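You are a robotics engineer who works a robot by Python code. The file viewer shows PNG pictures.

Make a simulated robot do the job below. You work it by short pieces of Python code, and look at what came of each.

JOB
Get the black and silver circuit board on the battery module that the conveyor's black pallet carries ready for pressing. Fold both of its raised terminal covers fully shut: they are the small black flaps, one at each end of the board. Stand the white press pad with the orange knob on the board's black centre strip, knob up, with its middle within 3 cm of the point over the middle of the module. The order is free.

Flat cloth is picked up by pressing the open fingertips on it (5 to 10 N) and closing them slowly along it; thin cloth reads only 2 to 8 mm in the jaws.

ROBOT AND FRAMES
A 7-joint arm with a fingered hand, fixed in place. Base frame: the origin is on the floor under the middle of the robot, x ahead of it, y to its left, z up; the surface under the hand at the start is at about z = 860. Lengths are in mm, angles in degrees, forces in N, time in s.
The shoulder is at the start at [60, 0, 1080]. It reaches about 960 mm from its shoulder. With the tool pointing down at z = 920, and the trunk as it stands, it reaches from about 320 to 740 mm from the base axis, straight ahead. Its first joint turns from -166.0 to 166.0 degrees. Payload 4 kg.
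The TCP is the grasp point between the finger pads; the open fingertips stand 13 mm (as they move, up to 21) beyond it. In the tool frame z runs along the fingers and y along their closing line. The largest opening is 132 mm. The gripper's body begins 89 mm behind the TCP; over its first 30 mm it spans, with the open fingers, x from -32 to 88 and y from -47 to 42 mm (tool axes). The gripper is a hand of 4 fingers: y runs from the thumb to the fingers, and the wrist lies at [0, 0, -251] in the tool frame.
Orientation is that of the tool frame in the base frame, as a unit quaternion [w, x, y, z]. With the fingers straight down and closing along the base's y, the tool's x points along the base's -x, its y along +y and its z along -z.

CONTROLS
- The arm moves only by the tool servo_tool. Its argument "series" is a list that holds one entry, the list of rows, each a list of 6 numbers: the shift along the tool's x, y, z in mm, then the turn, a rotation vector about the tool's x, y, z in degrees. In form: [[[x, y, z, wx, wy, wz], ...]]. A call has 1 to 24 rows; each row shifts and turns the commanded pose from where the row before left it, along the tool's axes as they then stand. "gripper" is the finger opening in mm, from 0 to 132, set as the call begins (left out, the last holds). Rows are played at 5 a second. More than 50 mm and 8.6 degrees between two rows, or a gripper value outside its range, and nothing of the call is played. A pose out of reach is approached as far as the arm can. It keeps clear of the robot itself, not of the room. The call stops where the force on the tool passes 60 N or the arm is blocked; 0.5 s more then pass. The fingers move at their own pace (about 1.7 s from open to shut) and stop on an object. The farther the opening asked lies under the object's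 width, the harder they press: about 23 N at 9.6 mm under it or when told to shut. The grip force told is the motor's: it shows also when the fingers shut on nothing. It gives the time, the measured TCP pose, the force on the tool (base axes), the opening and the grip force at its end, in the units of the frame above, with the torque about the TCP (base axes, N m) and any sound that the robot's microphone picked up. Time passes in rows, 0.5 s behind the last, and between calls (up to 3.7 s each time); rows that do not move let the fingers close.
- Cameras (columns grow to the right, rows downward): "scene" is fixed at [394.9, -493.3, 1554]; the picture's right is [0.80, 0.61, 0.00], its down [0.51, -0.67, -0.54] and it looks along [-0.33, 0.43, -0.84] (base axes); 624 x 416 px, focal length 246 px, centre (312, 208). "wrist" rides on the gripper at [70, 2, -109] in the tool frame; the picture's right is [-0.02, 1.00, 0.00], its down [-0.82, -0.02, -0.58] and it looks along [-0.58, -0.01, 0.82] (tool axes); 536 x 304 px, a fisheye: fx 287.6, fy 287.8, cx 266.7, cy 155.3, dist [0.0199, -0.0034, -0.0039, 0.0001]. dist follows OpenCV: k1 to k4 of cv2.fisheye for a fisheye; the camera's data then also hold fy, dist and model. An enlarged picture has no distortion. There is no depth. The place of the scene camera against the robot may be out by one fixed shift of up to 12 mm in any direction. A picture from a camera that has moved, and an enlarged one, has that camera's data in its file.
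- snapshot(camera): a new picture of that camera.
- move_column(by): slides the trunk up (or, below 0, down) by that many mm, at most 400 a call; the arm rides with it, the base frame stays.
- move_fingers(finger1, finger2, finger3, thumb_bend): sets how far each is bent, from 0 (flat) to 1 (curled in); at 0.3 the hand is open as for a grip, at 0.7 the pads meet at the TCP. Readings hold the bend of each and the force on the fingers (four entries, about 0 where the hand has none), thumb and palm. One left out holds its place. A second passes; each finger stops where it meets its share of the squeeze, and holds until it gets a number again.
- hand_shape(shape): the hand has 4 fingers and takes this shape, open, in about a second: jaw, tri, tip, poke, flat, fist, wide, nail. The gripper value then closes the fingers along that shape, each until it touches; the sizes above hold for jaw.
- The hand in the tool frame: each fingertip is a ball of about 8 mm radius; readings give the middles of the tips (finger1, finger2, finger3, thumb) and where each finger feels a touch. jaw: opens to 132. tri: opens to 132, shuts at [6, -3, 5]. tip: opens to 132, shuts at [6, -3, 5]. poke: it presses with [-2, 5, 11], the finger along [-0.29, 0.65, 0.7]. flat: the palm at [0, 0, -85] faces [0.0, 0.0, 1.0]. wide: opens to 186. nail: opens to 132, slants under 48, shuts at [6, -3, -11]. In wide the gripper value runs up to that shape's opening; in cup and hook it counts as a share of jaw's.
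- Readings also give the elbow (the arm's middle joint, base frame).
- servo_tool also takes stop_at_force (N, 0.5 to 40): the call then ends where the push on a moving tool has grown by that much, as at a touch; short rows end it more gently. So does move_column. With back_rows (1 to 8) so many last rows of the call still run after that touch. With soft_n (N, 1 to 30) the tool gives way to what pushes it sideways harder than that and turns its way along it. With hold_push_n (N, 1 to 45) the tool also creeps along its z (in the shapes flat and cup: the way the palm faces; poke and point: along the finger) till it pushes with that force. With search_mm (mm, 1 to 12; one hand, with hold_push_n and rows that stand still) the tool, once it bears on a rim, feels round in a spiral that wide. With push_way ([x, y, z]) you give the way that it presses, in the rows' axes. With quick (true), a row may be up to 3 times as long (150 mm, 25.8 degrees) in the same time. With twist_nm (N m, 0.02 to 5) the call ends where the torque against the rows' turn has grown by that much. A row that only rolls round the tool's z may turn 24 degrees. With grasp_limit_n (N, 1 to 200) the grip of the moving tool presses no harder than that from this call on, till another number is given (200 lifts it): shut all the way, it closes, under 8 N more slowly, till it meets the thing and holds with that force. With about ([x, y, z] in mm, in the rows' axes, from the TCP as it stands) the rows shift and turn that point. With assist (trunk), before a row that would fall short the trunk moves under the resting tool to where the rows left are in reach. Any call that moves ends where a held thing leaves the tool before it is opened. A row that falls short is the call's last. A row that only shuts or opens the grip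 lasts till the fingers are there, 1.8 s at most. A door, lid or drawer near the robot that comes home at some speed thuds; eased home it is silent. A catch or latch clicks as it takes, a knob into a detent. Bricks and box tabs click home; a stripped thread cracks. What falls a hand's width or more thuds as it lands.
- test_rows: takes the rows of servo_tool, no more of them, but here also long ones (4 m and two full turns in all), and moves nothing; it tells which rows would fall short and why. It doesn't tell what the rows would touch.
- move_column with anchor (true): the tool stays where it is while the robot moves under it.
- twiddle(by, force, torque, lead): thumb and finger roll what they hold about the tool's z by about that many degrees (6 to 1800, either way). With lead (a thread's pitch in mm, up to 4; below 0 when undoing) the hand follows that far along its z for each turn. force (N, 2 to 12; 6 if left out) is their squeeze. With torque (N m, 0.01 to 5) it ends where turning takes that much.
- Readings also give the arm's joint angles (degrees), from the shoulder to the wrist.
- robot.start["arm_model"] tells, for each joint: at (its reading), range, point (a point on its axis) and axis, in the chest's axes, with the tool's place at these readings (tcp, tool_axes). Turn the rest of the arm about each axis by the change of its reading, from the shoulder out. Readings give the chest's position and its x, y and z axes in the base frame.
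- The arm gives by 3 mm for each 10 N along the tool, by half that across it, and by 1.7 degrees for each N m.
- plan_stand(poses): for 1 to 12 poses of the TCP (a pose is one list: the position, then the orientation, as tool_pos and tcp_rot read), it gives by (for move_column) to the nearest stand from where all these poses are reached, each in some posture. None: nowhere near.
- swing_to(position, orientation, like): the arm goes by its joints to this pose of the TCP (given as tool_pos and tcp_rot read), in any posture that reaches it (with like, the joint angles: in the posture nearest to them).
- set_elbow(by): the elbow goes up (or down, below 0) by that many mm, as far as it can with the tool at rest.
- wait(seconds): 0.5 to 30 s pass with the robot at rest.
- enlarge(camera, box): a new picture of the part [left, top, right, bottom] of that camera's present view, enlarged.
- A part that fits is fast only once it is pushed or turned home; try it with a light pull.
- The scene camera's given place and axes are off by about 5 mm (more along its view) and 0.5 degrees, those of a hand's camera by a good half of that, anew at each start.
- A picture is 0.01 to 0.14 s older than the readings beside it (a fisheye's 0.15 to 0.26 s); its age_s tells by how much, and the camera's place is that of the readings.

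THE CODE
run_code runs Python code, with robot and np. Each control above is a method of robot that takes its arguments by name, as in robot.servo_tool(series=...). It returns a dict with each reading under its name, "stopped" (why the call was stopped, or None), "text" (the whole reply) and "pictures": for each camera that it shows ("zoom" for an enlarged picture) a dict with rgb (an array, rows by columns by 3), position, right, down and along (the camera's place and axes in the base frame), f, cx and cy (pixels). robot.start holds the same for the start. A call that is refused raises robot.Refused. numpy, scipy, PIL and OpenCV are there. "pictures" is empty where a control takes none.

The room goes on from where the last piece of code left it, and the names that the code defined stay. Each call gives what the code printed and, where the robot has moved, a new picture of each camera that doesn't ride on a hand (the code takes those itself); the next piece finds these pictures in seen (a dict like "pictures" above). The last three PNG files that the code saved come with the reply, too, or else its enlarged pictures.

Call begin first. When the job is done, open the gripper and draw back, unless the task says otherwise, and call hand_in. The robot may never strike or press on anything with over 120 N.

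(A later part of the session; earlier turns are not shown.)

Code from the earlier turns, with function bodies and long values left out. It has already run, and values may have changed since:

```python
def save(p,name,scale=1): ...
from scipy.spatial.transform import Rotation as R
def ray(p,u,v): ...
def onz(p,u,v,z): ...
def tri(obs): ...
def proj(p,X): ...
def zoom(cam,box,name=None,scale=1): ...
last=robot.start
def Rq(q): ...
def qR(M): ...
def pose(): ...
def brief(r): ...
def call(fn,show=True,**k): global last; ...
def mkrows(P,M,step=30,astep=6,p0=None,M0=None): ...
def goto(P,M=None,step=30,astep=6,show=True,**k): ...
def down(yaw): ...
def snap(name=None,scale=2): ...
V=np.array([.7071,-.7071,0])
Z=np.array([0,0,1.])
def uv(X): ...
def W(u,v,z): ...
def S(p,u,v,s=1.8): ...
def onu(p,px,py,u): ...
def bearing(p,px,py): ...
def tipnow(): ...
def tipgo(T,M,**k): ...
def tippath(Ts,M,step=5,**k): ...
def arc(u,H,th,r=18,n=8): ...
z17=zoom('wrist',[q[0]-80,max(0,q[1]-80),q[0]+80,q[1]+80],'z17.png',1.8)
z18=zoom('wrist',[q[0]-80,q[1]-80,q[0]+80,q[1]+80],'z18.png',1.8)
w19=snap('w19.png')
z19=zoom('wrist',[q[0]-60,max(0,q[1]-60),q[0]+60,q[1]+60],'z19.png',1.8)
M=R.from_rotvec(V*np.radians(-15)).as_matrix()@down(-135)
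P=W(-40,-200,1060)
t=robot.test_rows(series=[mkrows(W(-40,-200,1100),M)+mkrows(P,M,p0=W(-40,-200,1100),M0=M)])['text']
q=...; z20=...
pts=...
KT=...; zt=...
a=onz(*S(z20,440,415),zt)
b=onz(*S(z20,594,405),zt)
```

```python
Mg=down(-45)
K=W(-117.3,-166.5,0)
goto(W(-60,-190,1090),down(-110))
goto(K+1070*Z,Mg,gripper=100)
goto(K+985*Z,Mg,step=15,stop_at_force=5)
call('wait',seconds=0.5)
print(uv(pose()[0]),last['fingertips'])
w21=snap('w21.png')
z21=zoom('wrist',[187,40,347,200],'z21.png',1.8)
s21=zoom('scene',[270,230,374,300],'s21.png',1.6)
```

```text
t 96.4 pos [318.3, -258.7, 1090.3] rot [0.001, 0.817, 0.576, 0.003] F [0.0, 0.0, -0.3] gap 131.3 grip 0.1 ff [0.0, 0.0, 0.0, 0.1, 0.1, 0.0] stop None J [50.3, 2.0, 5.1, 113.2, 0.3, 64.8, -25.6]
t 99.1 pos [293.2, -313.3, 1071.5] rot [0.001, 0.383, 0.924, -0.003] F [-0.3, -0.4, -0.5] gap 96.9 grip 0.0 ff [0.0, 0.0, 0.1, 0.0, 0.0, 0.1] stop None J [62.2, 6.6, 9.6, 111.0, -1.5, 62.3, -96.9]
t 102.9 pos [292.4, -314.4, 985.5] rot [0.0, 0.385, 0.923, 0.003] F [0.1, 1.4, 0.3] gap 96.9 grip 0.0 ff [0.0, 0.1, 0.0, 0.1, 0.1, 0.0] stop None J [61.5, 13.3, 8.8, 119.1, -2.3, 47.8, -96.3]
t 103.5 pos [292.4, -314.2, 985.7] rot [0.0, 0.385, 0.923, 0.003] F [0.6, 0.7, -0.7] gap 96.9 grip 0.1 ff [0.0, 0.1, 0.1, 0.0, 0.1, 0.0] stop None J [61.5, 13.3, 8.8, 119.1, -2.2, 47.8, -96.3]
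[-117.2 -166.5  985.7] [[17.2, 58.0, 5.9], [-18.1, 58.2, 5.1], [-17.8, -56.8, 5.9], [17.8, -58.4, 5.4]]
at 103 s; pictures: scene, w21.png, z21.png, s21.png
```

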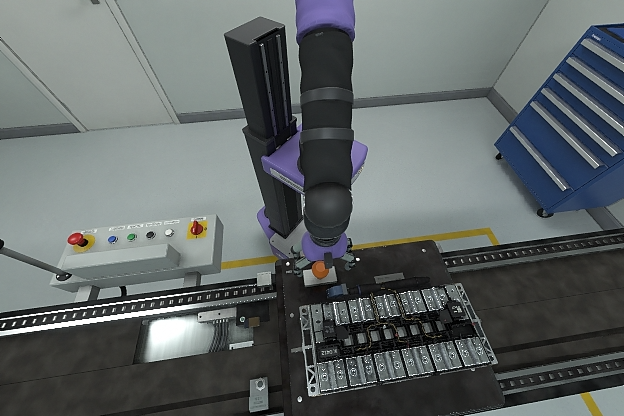

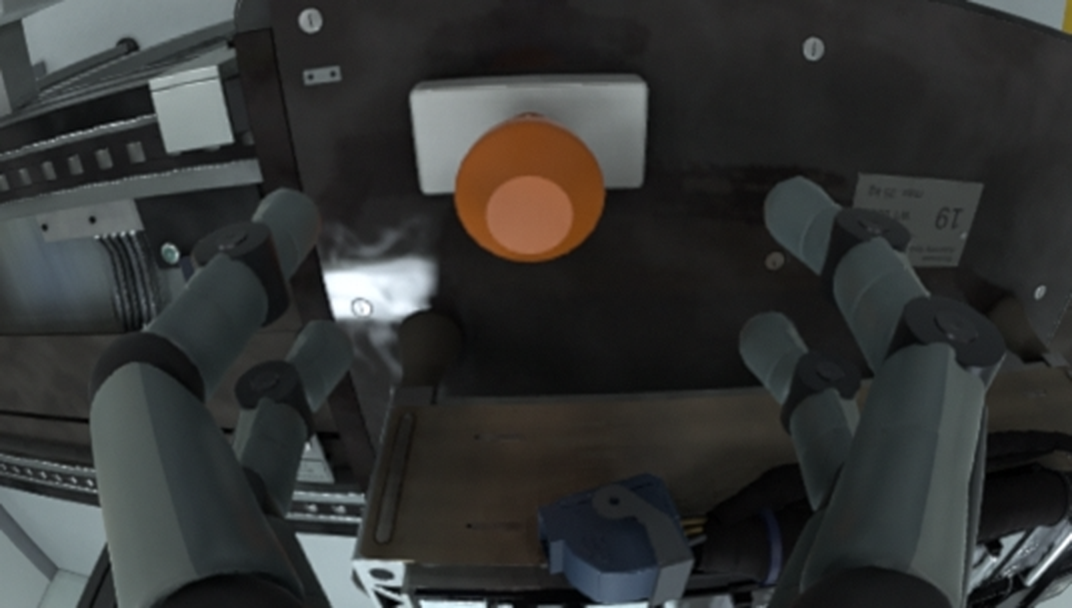

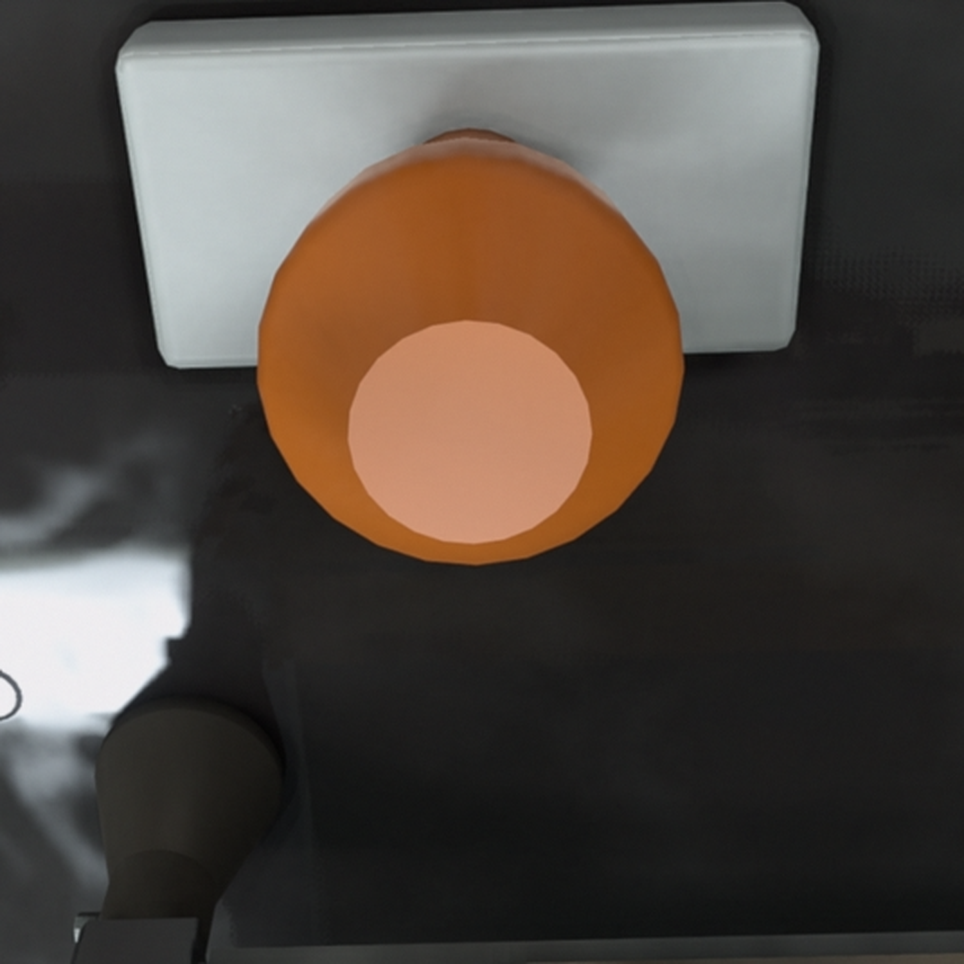

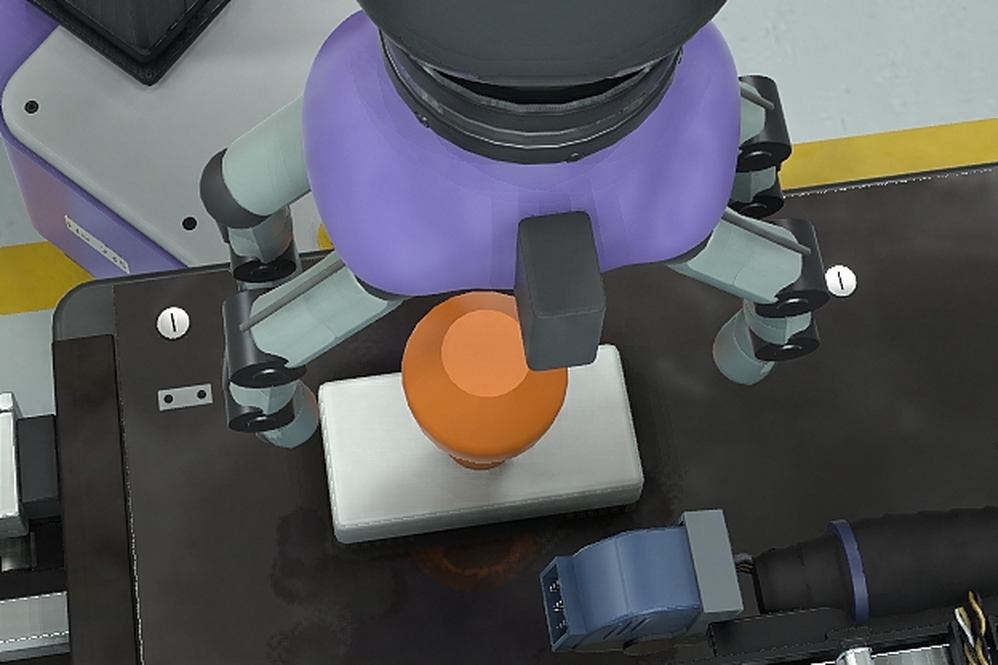

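```python
p,Mn=pose()
for t in last['fingertips']: print(t,(proj(w21,p+Mn@np.array(t))+.5)*2)
X,e=tri([S(z19,511,643),S(z21,470,431)]);print(uv(X),e)
X,e=tri([S(z20,559,722),S(z21,470,431)]);print(uv(X),e)
for zz in (948,951,955): print(uv(onz(*S(z21,470,431),zz)),uv(onz(*S(z20,559,722),zz)),uv(onz(*S(z19,511,643),zz)))
for zz in (884,889): print([uv(onz(*S(z21,*a),zz)) for a in [(120,62),(815,36),(793,345),(163,365)]])
```

```text
[17.2, 58.0, 5.9] [788.57526749 209.26981054]
[-18.1, 58.2, 5.1] [762.34190061 333.34417525]
[-17.8, -56.8, 5.9] [323.25350282 339.04835411]
[17.8, -58.4, 5.4] [283.40989693 218.46059692]
[-118.2 -164.3  943.2] [0.8, 0.8]
[-119.4 -166.7  952.2] [1.8, 1.8]
[-118.9 -166.6  948. ] [-124.4 -164.2  948. ] [-117.4 -165.9  948. ]
[-118.9 -168.1  951. ] [-121.7 -164.8  951. ] [-117.4 -167.   951. ]
[-118.8 -170.   955. ] [-118.1 -165.5  955. ] [-117.4 -168.4  955. ]
[array([-161.9, -187.5,  884. ]), array([ -75.4, -188. ,  884. ]), array([ -74.7, -147.4,  884. ]), array([-162.3, -147.2,  884. ])]
[array([-160.8, -188.7,  889. ]), array([ -76.4, -189.2,  889. ]), array([ -75.7, -149.6,  889. ]), array([-161.2, -149.3,  889. ])]
at 103 s; pictures: none, as the robot has not moved
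```

```python
K=W(-119.5,-166.5,0)
goto(K+960*Z,Mg,step=10,stop_at_force=5,gripper=80)
goto(K+933*Z,Mg,step=8,stop_at_force=5)
call('wait',seconds=0.5)
print(uv(pose()[0]),last['fingertips'])
w22=snap('w22.png')
s22=zoom('scene',[270,230,374,300],'s22.png',1.6)
```

```text
t 105.7 pos [291.5, -314.7, 959.1] rot [-0.001, 0.38, 0.925, 0.0] F [0.2, 0.6, 0.0] gap 78.7 grip 0.1 ff [0.0, 0.1, 0.0, 0.1, 0.0, 0.0] stop None J [60.8, 16.0, 8.5, 120.7, -3.4, 43.6, -95.6]
t 108.0 pos [290.4, -317.2, 933.6] rot [-0.001, 0.382, 0.924, 0.0] F [-0.3, -0.3, 0.7] gap 78.7 grip 0.1 ff [0.1, 0.1, 0.0, 0.0, 0.0, 0.0] stop None J [60.9, 18.9, 7.9, 122.1, -4.0, 39.3, -95.4]
t 108.5 pos [290.5, -317.5, 933.3] rot [-0.001, 0.382, 0.924, 0.0] F [-0.4, -1.1, -0.7] gap 78.7 grip 0.1 ff [0.0, 0.0, 0.0, 0.1, 0.0, 0.0] stop None J [60.9, 18.9, 7.9, 122.1, -4.0, 39.3, -95.4]
[-120.9 -165.5  933.3] [[18.3, 46.0, 7.0], [-18.0, 47.4, 5.6], [-18.2, -46.6, 6.0], [17.6, -48.4, 5.2]]
at 109 s; pictures: scene, w22.png, s22.png
```

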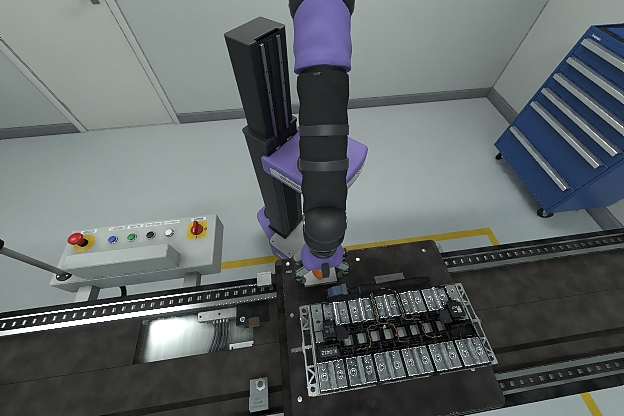

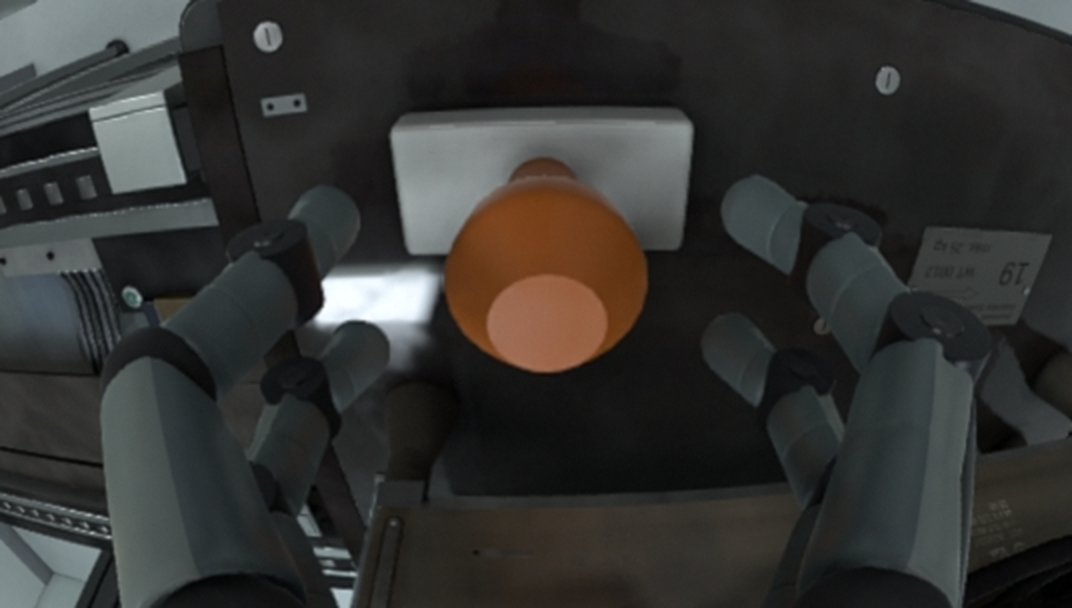

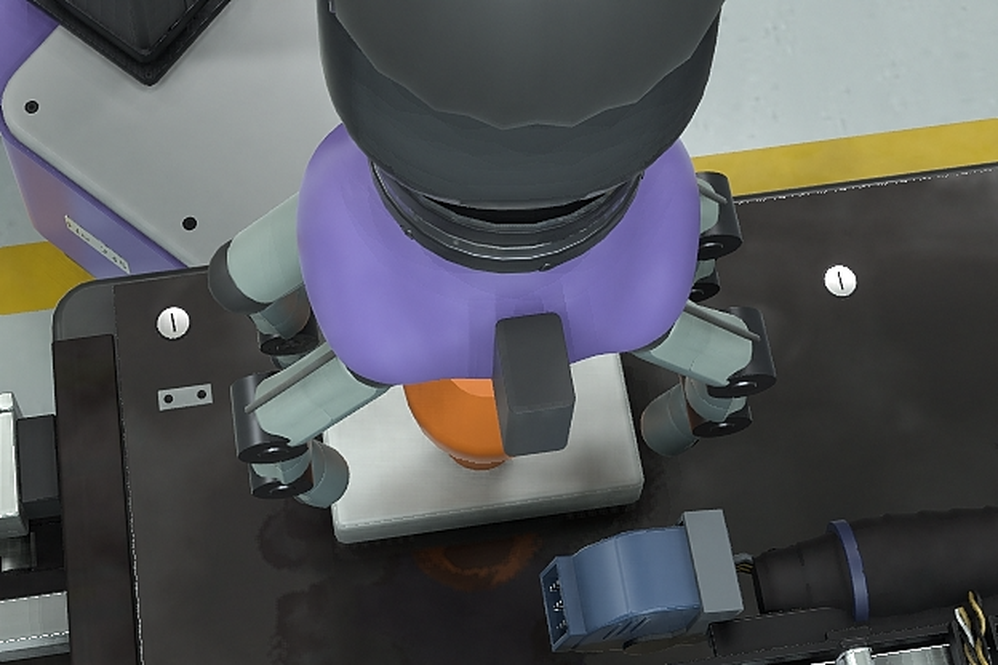

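```python
r=call('servo_tool',series=[[[0]*6]*8],gripper=0,grasp_limit_n=14)
print(r['text'])
w23=snap('w23.png')
```

```text
t 112.6 pos [290.6, -314.5, 932.3] rot [-0.001, 0.382, 0.924, 0.0] F [-0.9, 0.2, -0.2] gap 27.6 grip 9.8 ff [10.3, 6.9, 8.9, 0.1, 7.8, 0.0] stop None J [60.8, 18.8, 7.9, 122.5, -3.9, 39.1, -95.2]
    touch: [[15.1, 17.6, 3.8], [-14.5, 15.0, 4.0], [-14.8, -14.6, 3.7], [15.1, -18.4, 4.2]]
time_s: 112.6
tool_pos: [290.6, -314.5, 932.3]
tcp_rot: [-0.001, 0.382, 0.924, 0.0]
ft_force: [-0.9, 0.2, -0.2]
mean force: [-0.02, 0.06, 0.15]
wrist_torque: [-0.01, 0.0, -0.04]
finger_gap: 27.6
grasp_force: 9.8
shape: jaw
bend: [0.62, 0.64, 0.64, 0.61]
finger forces: [10.3, 6.9, 8.9, 0.1, 7.8, 0.0]
fingertips: [[18.0, 22.2, 5.0], [-18.5, 18.5, 3.7], [-18.0, -18.4, 5.2], [18.4, -22.3, 4.9]]
touch: [[15.1, 17.6, 3.8], [-14.5, 15.0, 4.0], [-14.8, -14.6, 3.7], [15.1, -18.4, 4.2]]
joint angles: [60.8, 18.8, 7.9, 122.5, -3.9, 39.1, -95.2]
elbow: [139.4, -131.2, 1418.8]
joints allow a turn about the tool's z of: [330.0, -130.0]
trunk travel left (down, up): [-525.0, 65.0]
chest position: [-0.4, -0.8, 1079.6]
chest axes: [[1.0, 0.0024, -0.0004], [-0.0024, 1.0, 0.0001], [0.0004, -0.0001, 1.0]]
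at 113 s; pictures: scene, w23.png
```

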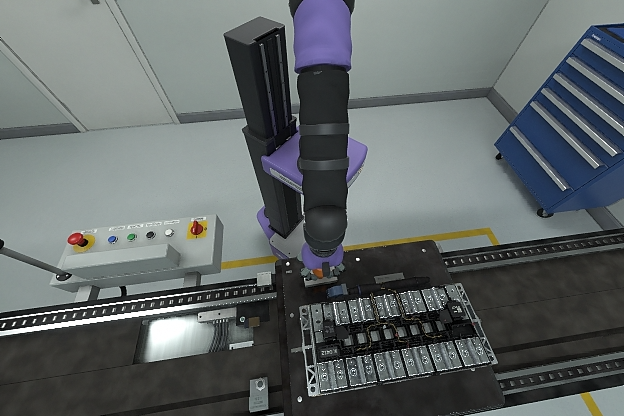

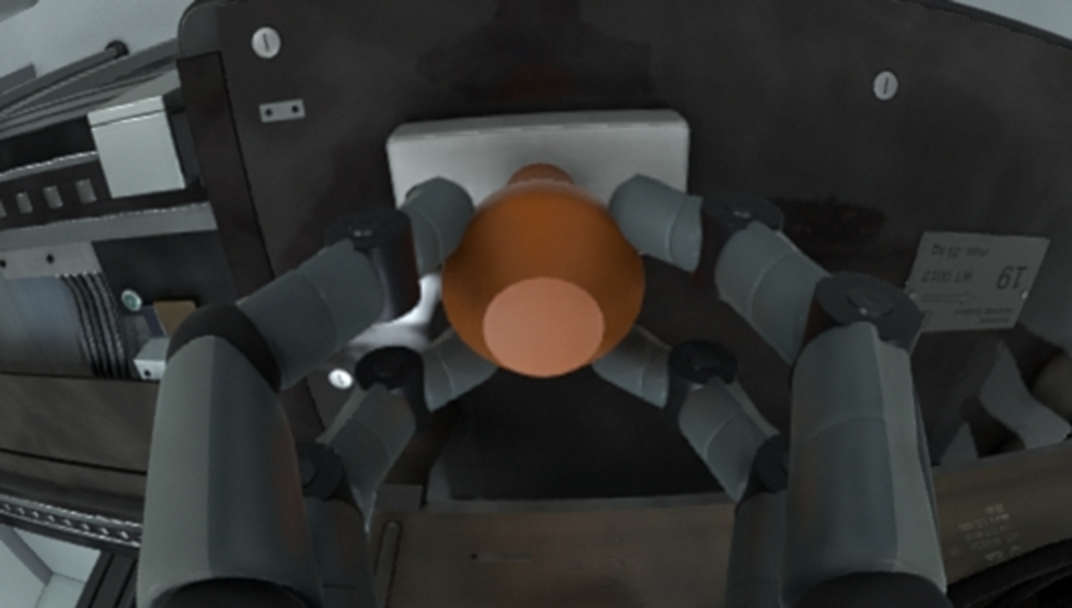

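```python
pg,_=pose()
r=goto(pg+25*Z,Mg,step=5)
r=call('wait',seconds=1);print(r['text'])
w24=snap('w24.png')
if r['finger_gap']>20 and not r['stopped']:
    r=goto(np.array([pg[0],pg[1],1130]),Mg,step=15)
    call('wait',seconds=0.5)
    w25=snap('w25.png')
```

```text
t 114.8 pos [291.7, -316.0, 958.1] rot [-0.001, 0.382, 0.924, 0.0] F [-0.1, 0.3, -1.4] gap 27.5 grip 14.0 ff [15.2, 10.7, 12.8, 0.0, 11.5, 0.0] stop None J [60.9, 16.0, 8.2, 120.9, -3.2, 43.3, -95.7]
    touch: [[14.9, 17.1, 4.0], [-14.4, 14.6, 3.6], [-14.8, -14.9, 3.8], [16.1, -17.9, 3.8]]
t 115.8 pos [292.0, -315.8, 958.1] rot [-0.001, 0.382, 0.924, 0.0] F [0.2, -0.2, -1.3] gap 27.5 grip 13.5 ff [15.3, 10.4, 12.9, 0.0, 11.5, 0.0] stop None J [60.9, 16.0, 8.2, 121.0, -3.2, 43.3, -95.8]
    touch: [[15.5, 16.8, 3.6], [-14.8, 14.6, 4.0], [-15.2, -15.4, 3.7], [16.5, -18.5, 3.9]]
time_s: 115.8
tool_pos: [292.0, -315.8, 958.1]
tcp_rot: [-0.001, 0.382, 0.924, 0.0]
ft_force: [0.2, -0.2, -1.3]
mean force: [0.09, -0.23, -1.12]
wrist_torque: [0.02, -0.03, -0.03]
finger_gap: 27.5
grasp_force: 13.5
shape: jaw
bend: [0.62, 0.64, 0.64, 0.61]
finger forces: [15.3, 10.4, 12.9, 0.0, 11.5, 0.0]
fingertips: [[17.5, 21.0, 4.1], [-18.3, 17.8, 3.9], [-18.0, -19.7, 4.7], [18.4, -22.3, 4.9]]
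touch: [[15.5, 16.8, 3.6], [-14.8, 14.6, 4.0], [-15.2, -15.4, 3.7], [16.5, -18.5, 3.9]]
joint angles: [60.9, 16.0, 8.2, 121.0, -3.2, 43.3, -95.8]
elbow: [132.0, -119.1, 1423.8]
trunk travel left (down, up): [-525.0, 65.0]
chest position: [0.3, -0.8, 1079.6]
chest axes: [[1.0, -0.0003, -0.0002], [0.0003, 1.0, 0.0001], [0.0002, -0.0001, 1.0]]
t 118.8 pos [286.4, -312.8, 1129.7] rot [0.0, 0.384, 0.923, 0.0] F [0.3, -0.4, -2.2] gap 27.6 grip 13.9 ff [16.4, 11.3, 14.3, 0.0, 13.1, 0.0] stop None J [60.9, 3.6, 7.3, 104.2, -0.4, 72.3, -98.4]
    touch: [[14.8, 17.3, 3.9], [-14.7, 13.7, 3.5], [-14.9, -15.2, 4.2], [14.7, -18.3, 4.0]]
t 119.3 pos [288.3, -310.3, 1129.0] rot [0.003, 0.384, 0.923, -0.001] F [-0.1, -0.2, -1.4] gap 27.5 grip 13.6 ff [16.6, 11.1, 13.9, 0.1, 13.3, 0.0] stop None J [60.8, 3.3, 7.4, 104.6, -0.4, 71.7, -98.2]
    touch: [[15.3, 16.6, 3.6], [-15.5, 14.1, 3.9], [-15.1, -15.3, 4.2], [14.6, -18.0, 4.1]]
at 119 s; pictures: scene, w24.png, w25.png
```

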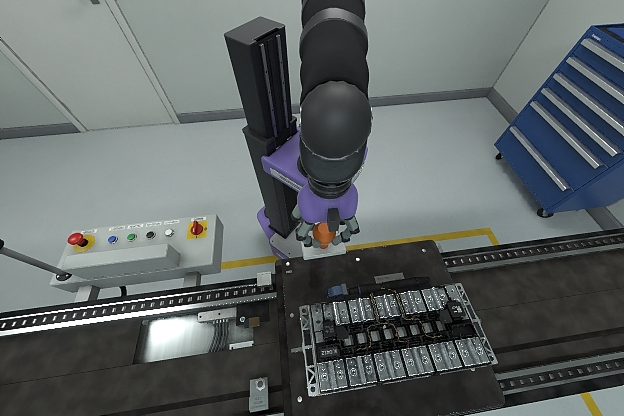

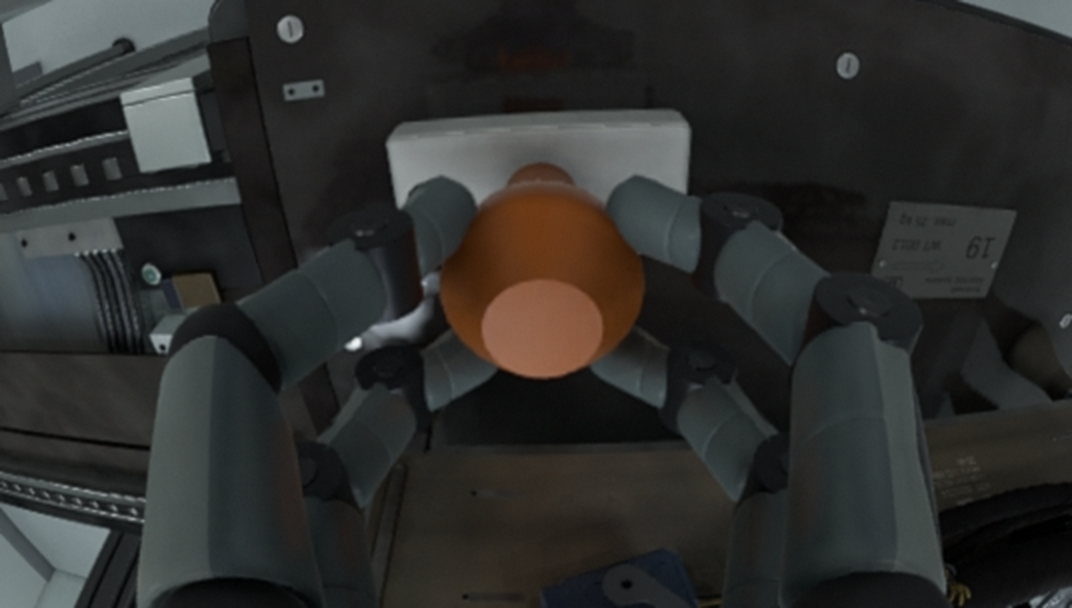

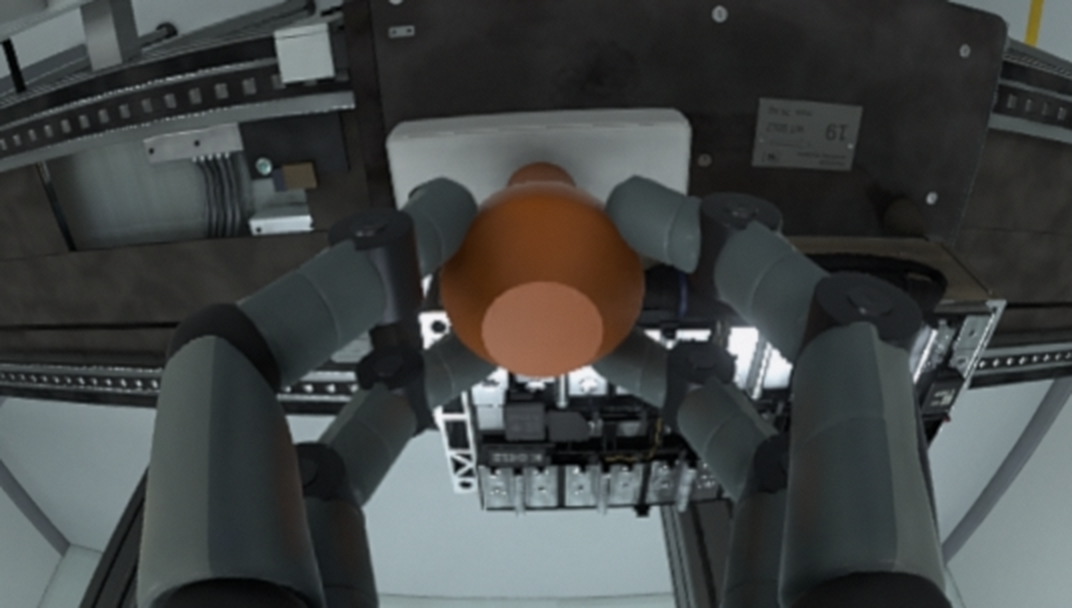

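```python
goto(W(0,5,1130),Mg,step=15)
goto(W(0,5,1102),Mg,step=6,stop_at_force=4)
call('wait',seconds=0.5)
print(uv(pose()[0]))
w26=snap('w26.png')
z26=zoom('wrist',[167,10,367,210],'z26.png',1.8)
s26=zoom('scene',[340,290,444,360],'s26.png',1.6)
```

```text
t 122.8 pos [495.8, -358.6, 1130.7] rot [0.001, 0.385, 0.923, -0.002] F [0.7, 0.1, -1.5] gap 27.2 grip 13.9 ff [16.6, 11.3, 14.2, 0.0, 13.9, 0.0] stop None J [47.2, 33.1, 14.0, 62.4, -7.7, 85.2, -79.4]
    touch: [[14.7, 17.0, 4.0], [-14.2, 14.1, 4.1], [-15.1, -15.5, 3.6], [14.6, -17.9, 4.0]]
t 124.5 pos [497.1, -349.5, 1100.2] rot [-0.001, 0.38, 0.925, 0.001] F [-0.1, -0.1, -2.2] gap 27.7 grip 13.9 ff [16.5, 12.4, 16.5, 0.0, 16.6, 0.0] stop None J [46.8, 32.7, 14.2, 67.8, -7.6, 80.5, -78.8]
    touch: [[14.8, 17.1, 4.0], [-15.4, 13.4, 4.2], [-14.6, -16.1, 4.3], [15.2, -18.0, 3.5]]
t 125.0 pos [497.3, -349.7, 1101.9] rot [-0.001, 0.38, 0.925, 0.001] F [0.5, 0.7, -1.9] gap 27.3 grip 13.8 ff [16.4, 11.8, 16.4, 0.0, 16.4, 0.0] stop None J [47.0, 32.6, 14.1, 67.9, -7.6, 80.5, -79.0]
    touch: [[14.9, 17.8, 4.5], [-14.9, 14.5, 4.2], [-15.1, -14.5, 4.0], [15.1, -18.0, 5.0]]
[   2.5    3.5 1101.9]
at 125 s; pictures: scene, w26.png, z26.png, s26.png
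```

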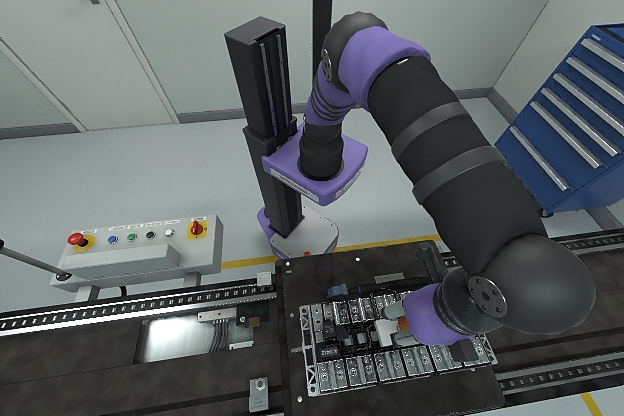

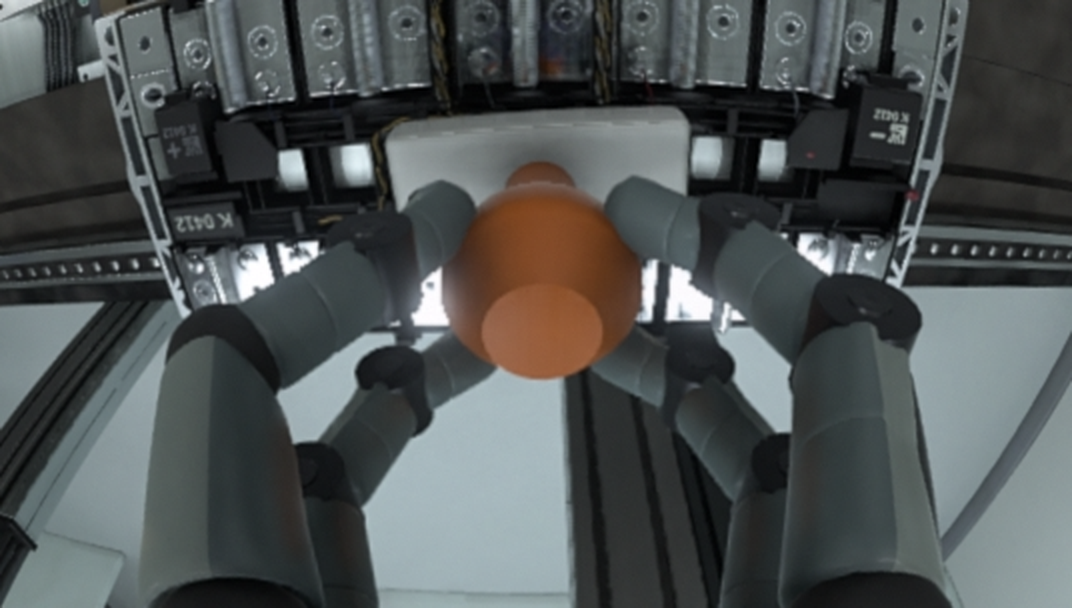

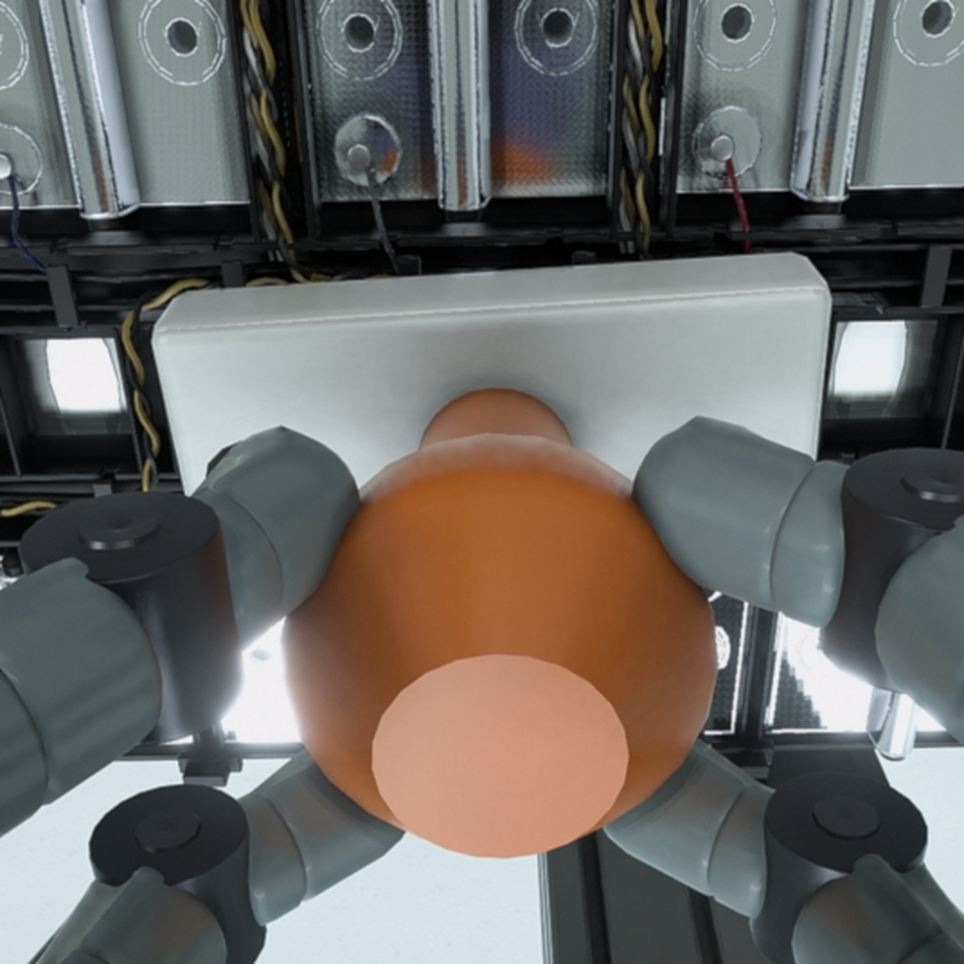

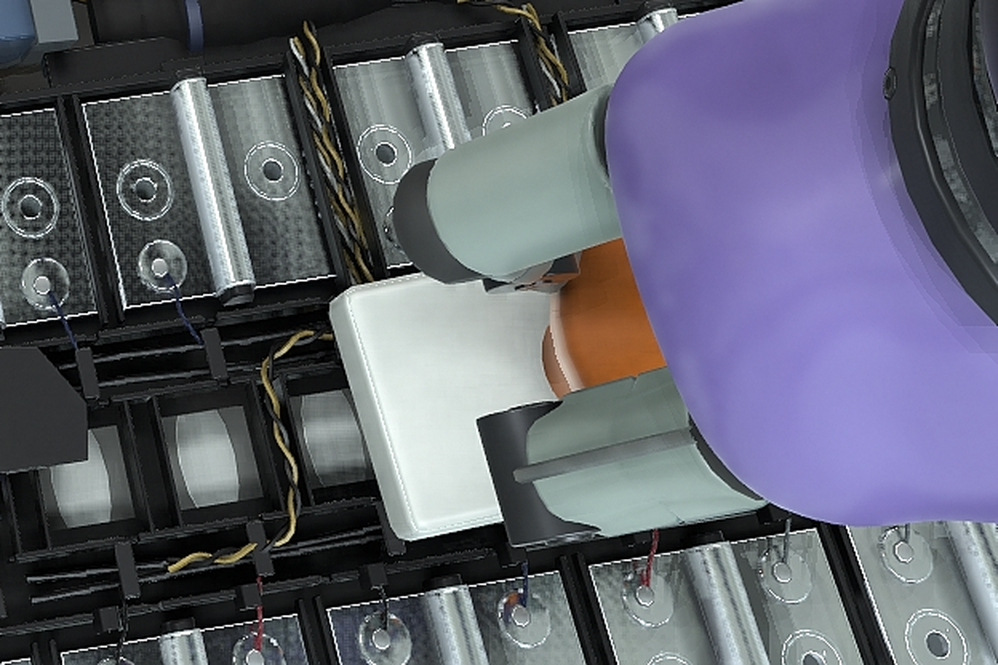

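```python
zb=pose()[0][2]-62
a=onz(*S(z26,180,295),zb);b=onz(*S(z26,800,254),zb);print(uv(a),uv(b))
a=onz(*S(z26,152,335),zb+16);b=onz(*S(z26,830,292),zb+16);print(uv(a),uv(b))
print([uv(onz(*S(z26,*x),1016.5)) for x in [(359,31),(557,25),(181,35),(936,17)]])
print([uv(onz(*S(z26,*x),1023.4)) for x in [(62,297),(936,277)]])
Mg2=down(-47.3)
goto(W(-0.5,5,1095),Mg2,step=3,stop_at_force=3)
call('wait',seconds=0.5)
print(uv(pose()[0]))
z27=zoom('wrist',[167,10,367,210],'z27.png',1.8)
s27=zoom('scene',[340,290,444,360],'s27.png',1.6)
```

```text
[ -38.1  -16.2 1039.9] [  46.7  -19.8 1039.9]
[ -38.5  -15.9 1055.9] [  47.1  -19.3 1055.9]
[array([ -12.9,  -45.2, 1016.5]), array([  14.7,  -45.3, 1016.5]), array([ -37.9,  -45.3, 1016.5]), array([  67.4,  -45.1, 1016.5])]
[array([ -60.1,  -11.6, 1023.4]), array([  71.6,  -11.6, 1023.4])]
t 126.8 pos [494.2, -352.8, 1092.9] rot [-0.002, 0.402, 0.915, 0.001] F [0.1, -0.4, -1.9] gap 27.2 grip 14.4 ff [16.7, 12.2, 16.3, 0.0, 16.4, 0.0] stop None J [47.1, 32.9, 13.5, 68.6, -7.3, 79.5, -76.9]
    touch: [[15.6, 16.5, 3.6], [-14.5, 14.4, 4.4], [-15.0, -14.7, 4.2], [14.3, -17.9, 4.2]]
t 127.3 pos [494.5, -353.9, 1093.9] rot [-0.003, 0.401, 0.916, 0.0] F [-1.1, 1.0, -1.3] gap 27.2 grip 14.0 ff [16.7, 12.2, 16.3, 0.0, 16.5, 0.0] stop None J [47.0, 33.0, 13.5, 68.6, -7.4, 79.5, -76.9]
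    touch: [[14.8, 16.9, 3.9], [-14.3, 13.7, 3.8], [-14.5, -15.0, 4.0], [13.9, -18.4, 4.3]]
[  -2.4    4.5 1093.9]
at 127 s; pictures: scene, z27.png, s27.png
```

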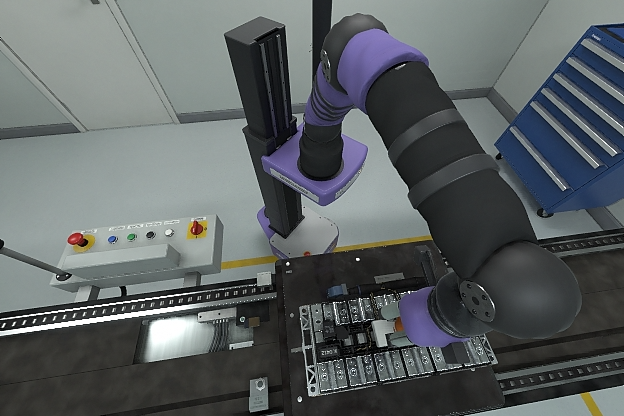

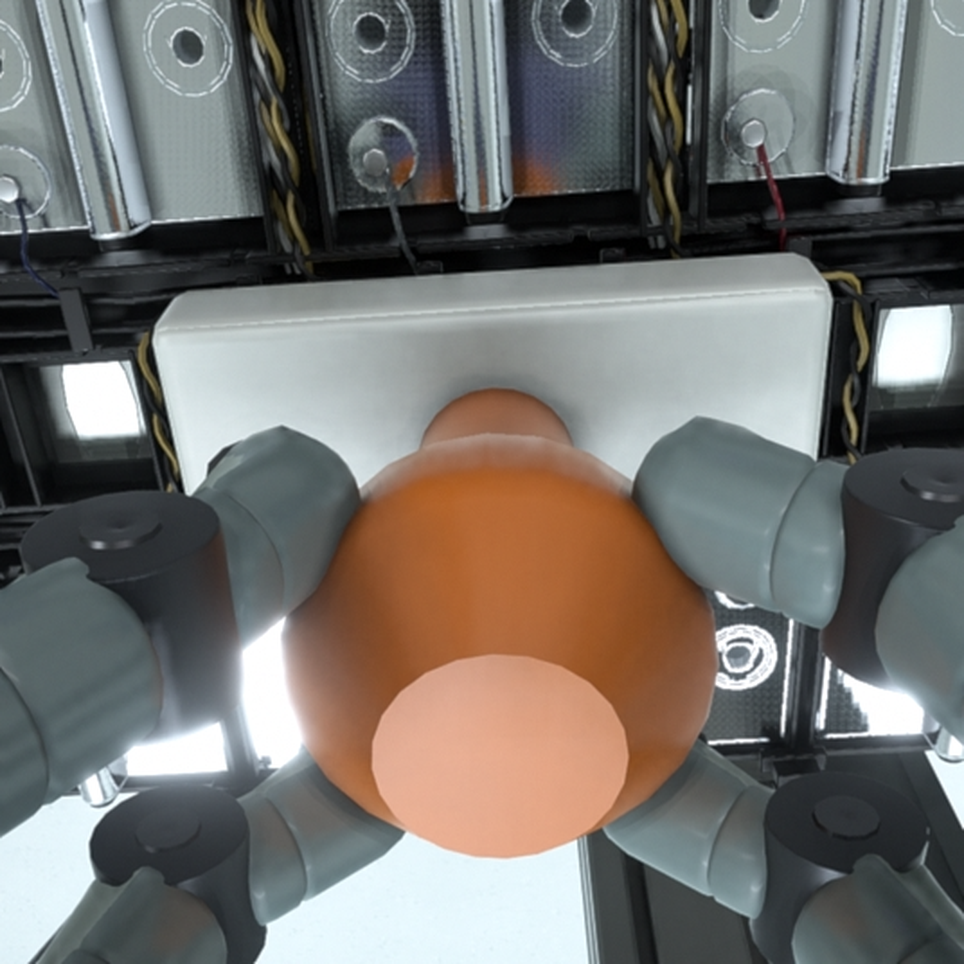

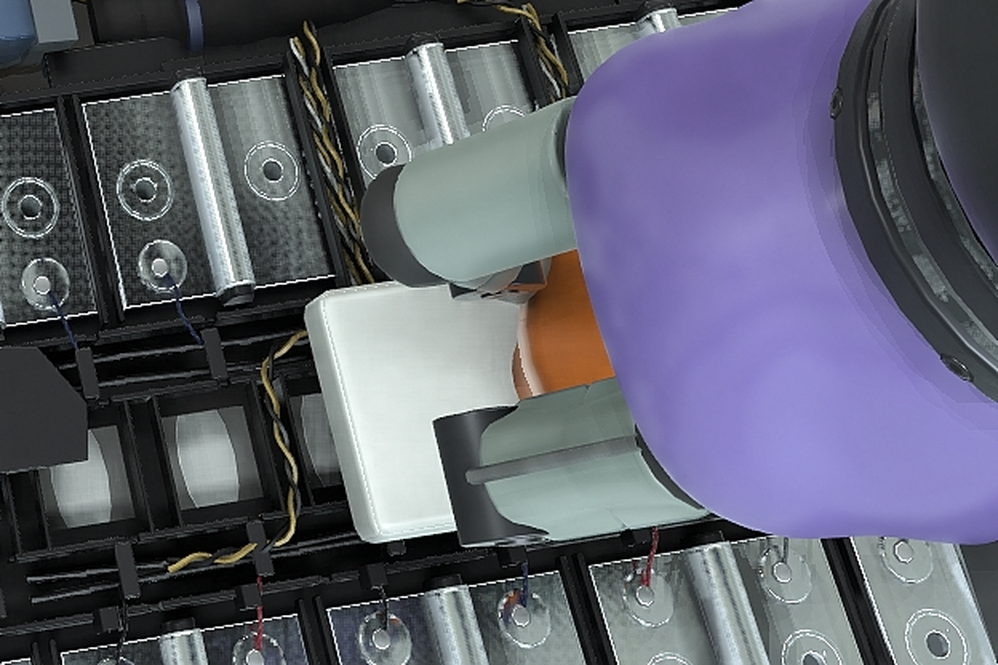

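```python
rows=mkrows(W(-1.5,6.5,1091),Mg2,step=1.5)+[[0,0,1,0,0,0]]*16
r=call('servo_tool',series=[rows],stop_at_force=3)
r=call('wait',seconds=1);print(r['text'])
print(uv(pose()[0]))
z28=zoom('wrist',[167,10,367,210],'z28.png',1.8)
s28=zoom('scene',[340,290,444,360],'s28.png',1.6)
```

```text
t 129.9 pos [498.2, -352.5, 1088.0] rot [0.003, 0.4, 0.916, 0.003] F [0.9, 0.0, 0.2] gap 27.3 grip 13.4 ff [17.1, 12.8, 16.4, 0.1, 16.4, 0.1] stop stopped in row 10: the force on the tool changed by as much as was asked; the commanded pose now lies on the row's line, as far along as the tool got J [47.1, 33.0, 13.6, 69.5, -7.2, 78.0, -77.0]
    touch: [[15.7, 17.2, 4.2], [-15.1, 13.3, 3.6], [-14.6, -15.4, 3.9], [15.3, -18.1, 3.7]]
t 130.9 pos [496.1, -353.8, 1088.2] rot [0.004, 0.402, 0.916, 0.003] F [0.1, -0.2, 0.3] gap 27.2 grip 13.9 ff [17.1, 12.8, 16.2, 0.1, 16.5, 0.0] stop None J [47.2, 33.0, 13.5, 69.5, -7.1, 78.0, -77.0]
    touch: [[14.9, 17.4, 3.4], [-14.7, 13.9, 3.9], [-15.2, -15.5, 4.2], [15.5, -19.0, 4.1]]
time_s: 130.9
tool_pos: [496.1, -353.8, 1088.2]
tcp_rot: [0.004, 0.402, 0.916, 0.003]
ft_force: [0.1, -0.2, 0.3]
mean force: [0.1, 0.3, 0.21]
wrist_torque: [-0.01, 0.05, -0.02]
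finger_gap: 27.2
grasp_force: 13.9
shape: jaw
bend: [0.63, 0.64, 0.64, 0.61]
finger forces: [17.1, 12.8, 16.2, 0.1, 16.5, 0.0]
fingertips: [[17.7, 21.1, 4.5], [-18.3, 18.9, 4.5], [-18.2, -18.0, 5.2], [18.0, -20.9, 4.5]]
touch: [[14.9, 17.4, 3.4], [-14.7, 13.9, 3.9], [-15.2, -15.5, 4.2], [15.5, -19.0, 4.1]]
joint angles: [47.2, 33.0, 13.5, 69.5, -7.1, 78.0, -77.0]
elbow: [227.4, -163.3, 1370.7]
trunk travel left (down, up): [-525.0, 65.0]
chest position: [-0.2, -0.9, 1080.7]
chest axes: [[1.0, 0.0, -0.0002], [0.0, 1.0, 0.0], [0.0002, 0.0, 1.0]]
[  -1.2    5.6 1088.2]
at 131 s; pictures: scene, z28.png, s28.png
```

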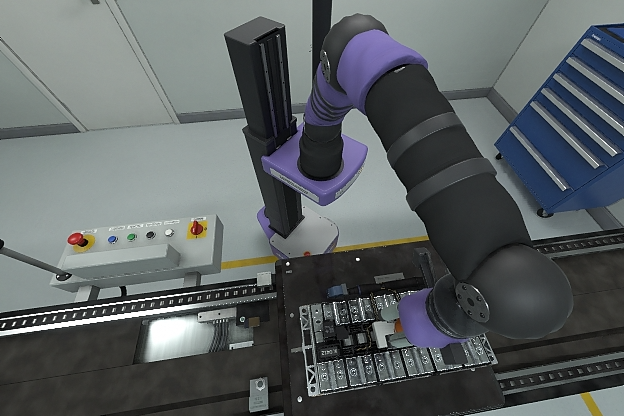

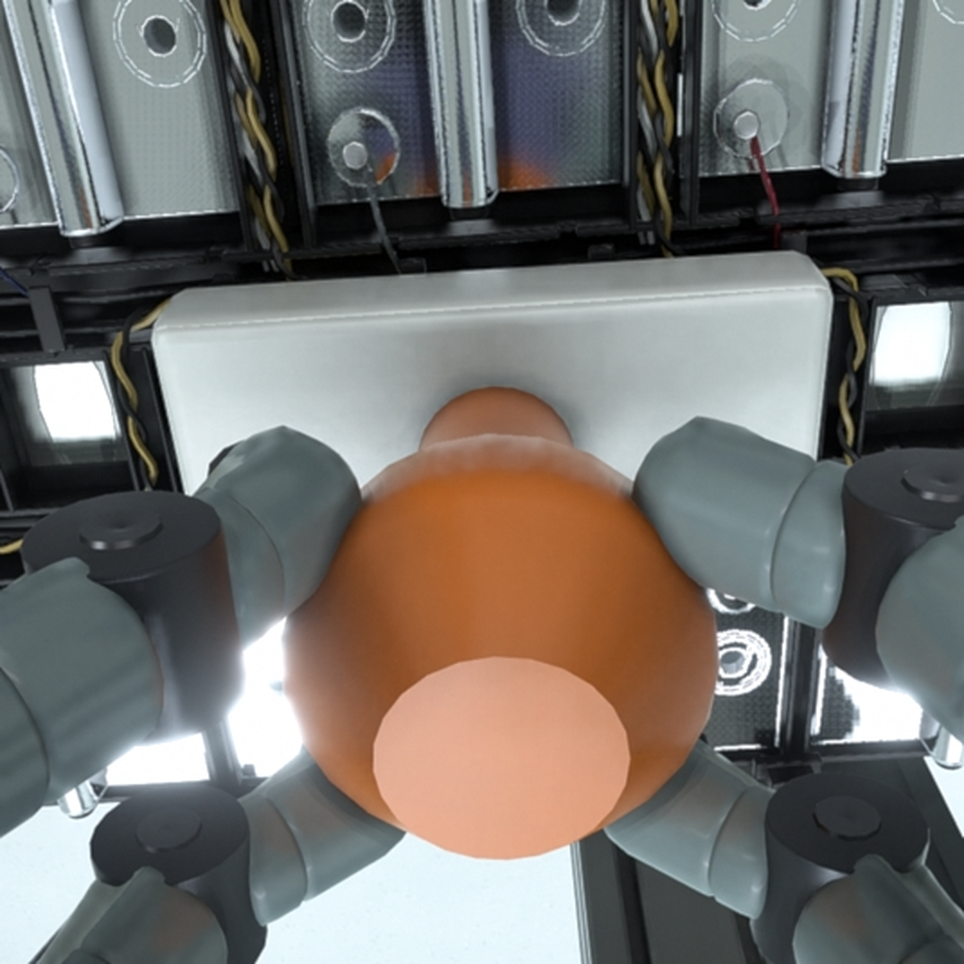

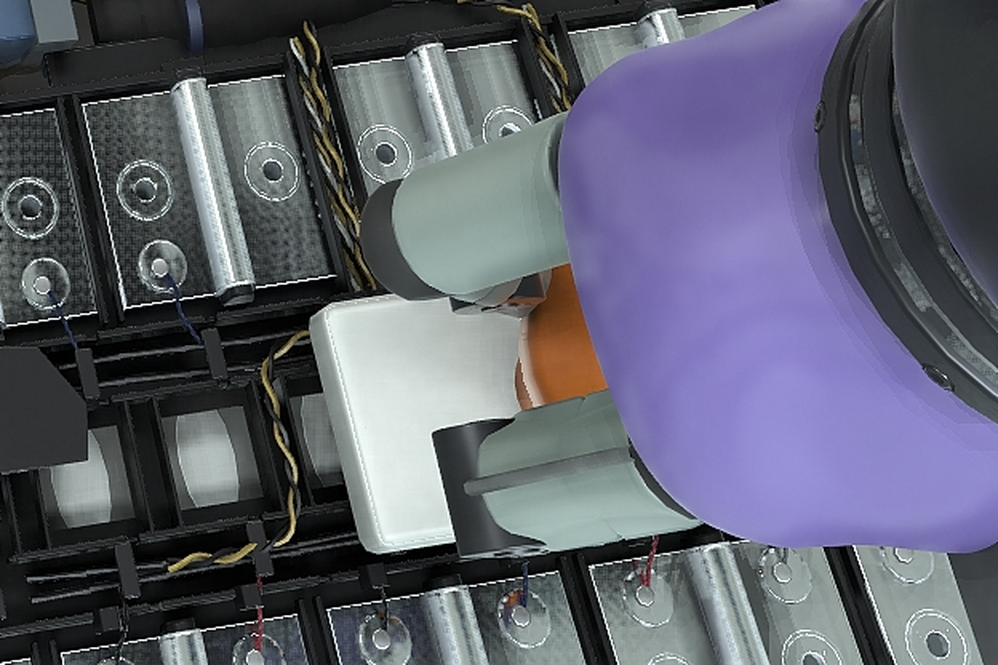

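```python
call('servo_tool',series=[[[0]*6]*3],gripper=36)
call('servo_tool',series=[[[0]*6]*4],gripper=90)
z29=zoom('wrist',[167,10,367,210],'z29.png',1.8)
p,_=pose()
r=goto(p+60*Z,Mg2,step=10,stop_at_force=5)
call('servo_tool',series=[[[0]*6]*3],gripper=132,grasp_limit_n=200)
w30=snap('w30.png')
z30=zoom('wrist',[187,10,347,170],'z30.png',1.8)
```

```text
t 132.3 pos [496.1, -353.9, 1088.1] rot [0.004, 0.402, 0.916, 0.003] F [-0.7, 0.3, -0.8] gap 32.9 grip 0.1 ff [0.1, 0.0, 0.0, 0.0, 0.2, 0.0] stop None J [47.3, 33.0, 13.5, 69.6, -7.1, 77.9, -77.0]
t 134.3 pos [496.3, -353.7, 1087.9] rot [0.003, 0.401, 0.916, 0.002] F [0.1, -1.1, 0.5] gap 88.8 grip 0.0 ff [0.1, 0.1, 0.0, 0.0, 0.0, 0.0] stop None J [47.2, 33.0, 13.5, 69.6, -7.1, 77.9, -77.0]
t 137.4 pos [497.4, -354.9, 1145.7] rot [0.0, 0.401, 0.916, -0.001] F [0.3, 0.1, -0.5] gap 88.8 grip 0.2 ff [0.1, 0.0, 0.0, 0.0, 0.0, 0.1] stop None J [46.1, 33.0, 13.3, 59.2, -7.3, 88.3, -77.4]
t 139.1 pos [497.3, -355.3, 1145.6] rot [0.001, 0.401, 0.916, -0.002] F [-0.1, -0.6, -0.3] gap 131.5 grip 0.1 ff [0.0, 0.0, 0.1, 0.0, 0.0, 0.0] stop None J [46.1, 33.0, 13.3, 59.2, -7.3, 88.3, -77.4]
at 139 s; pictures: scene, z29.png, w30.png, z30.png
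```

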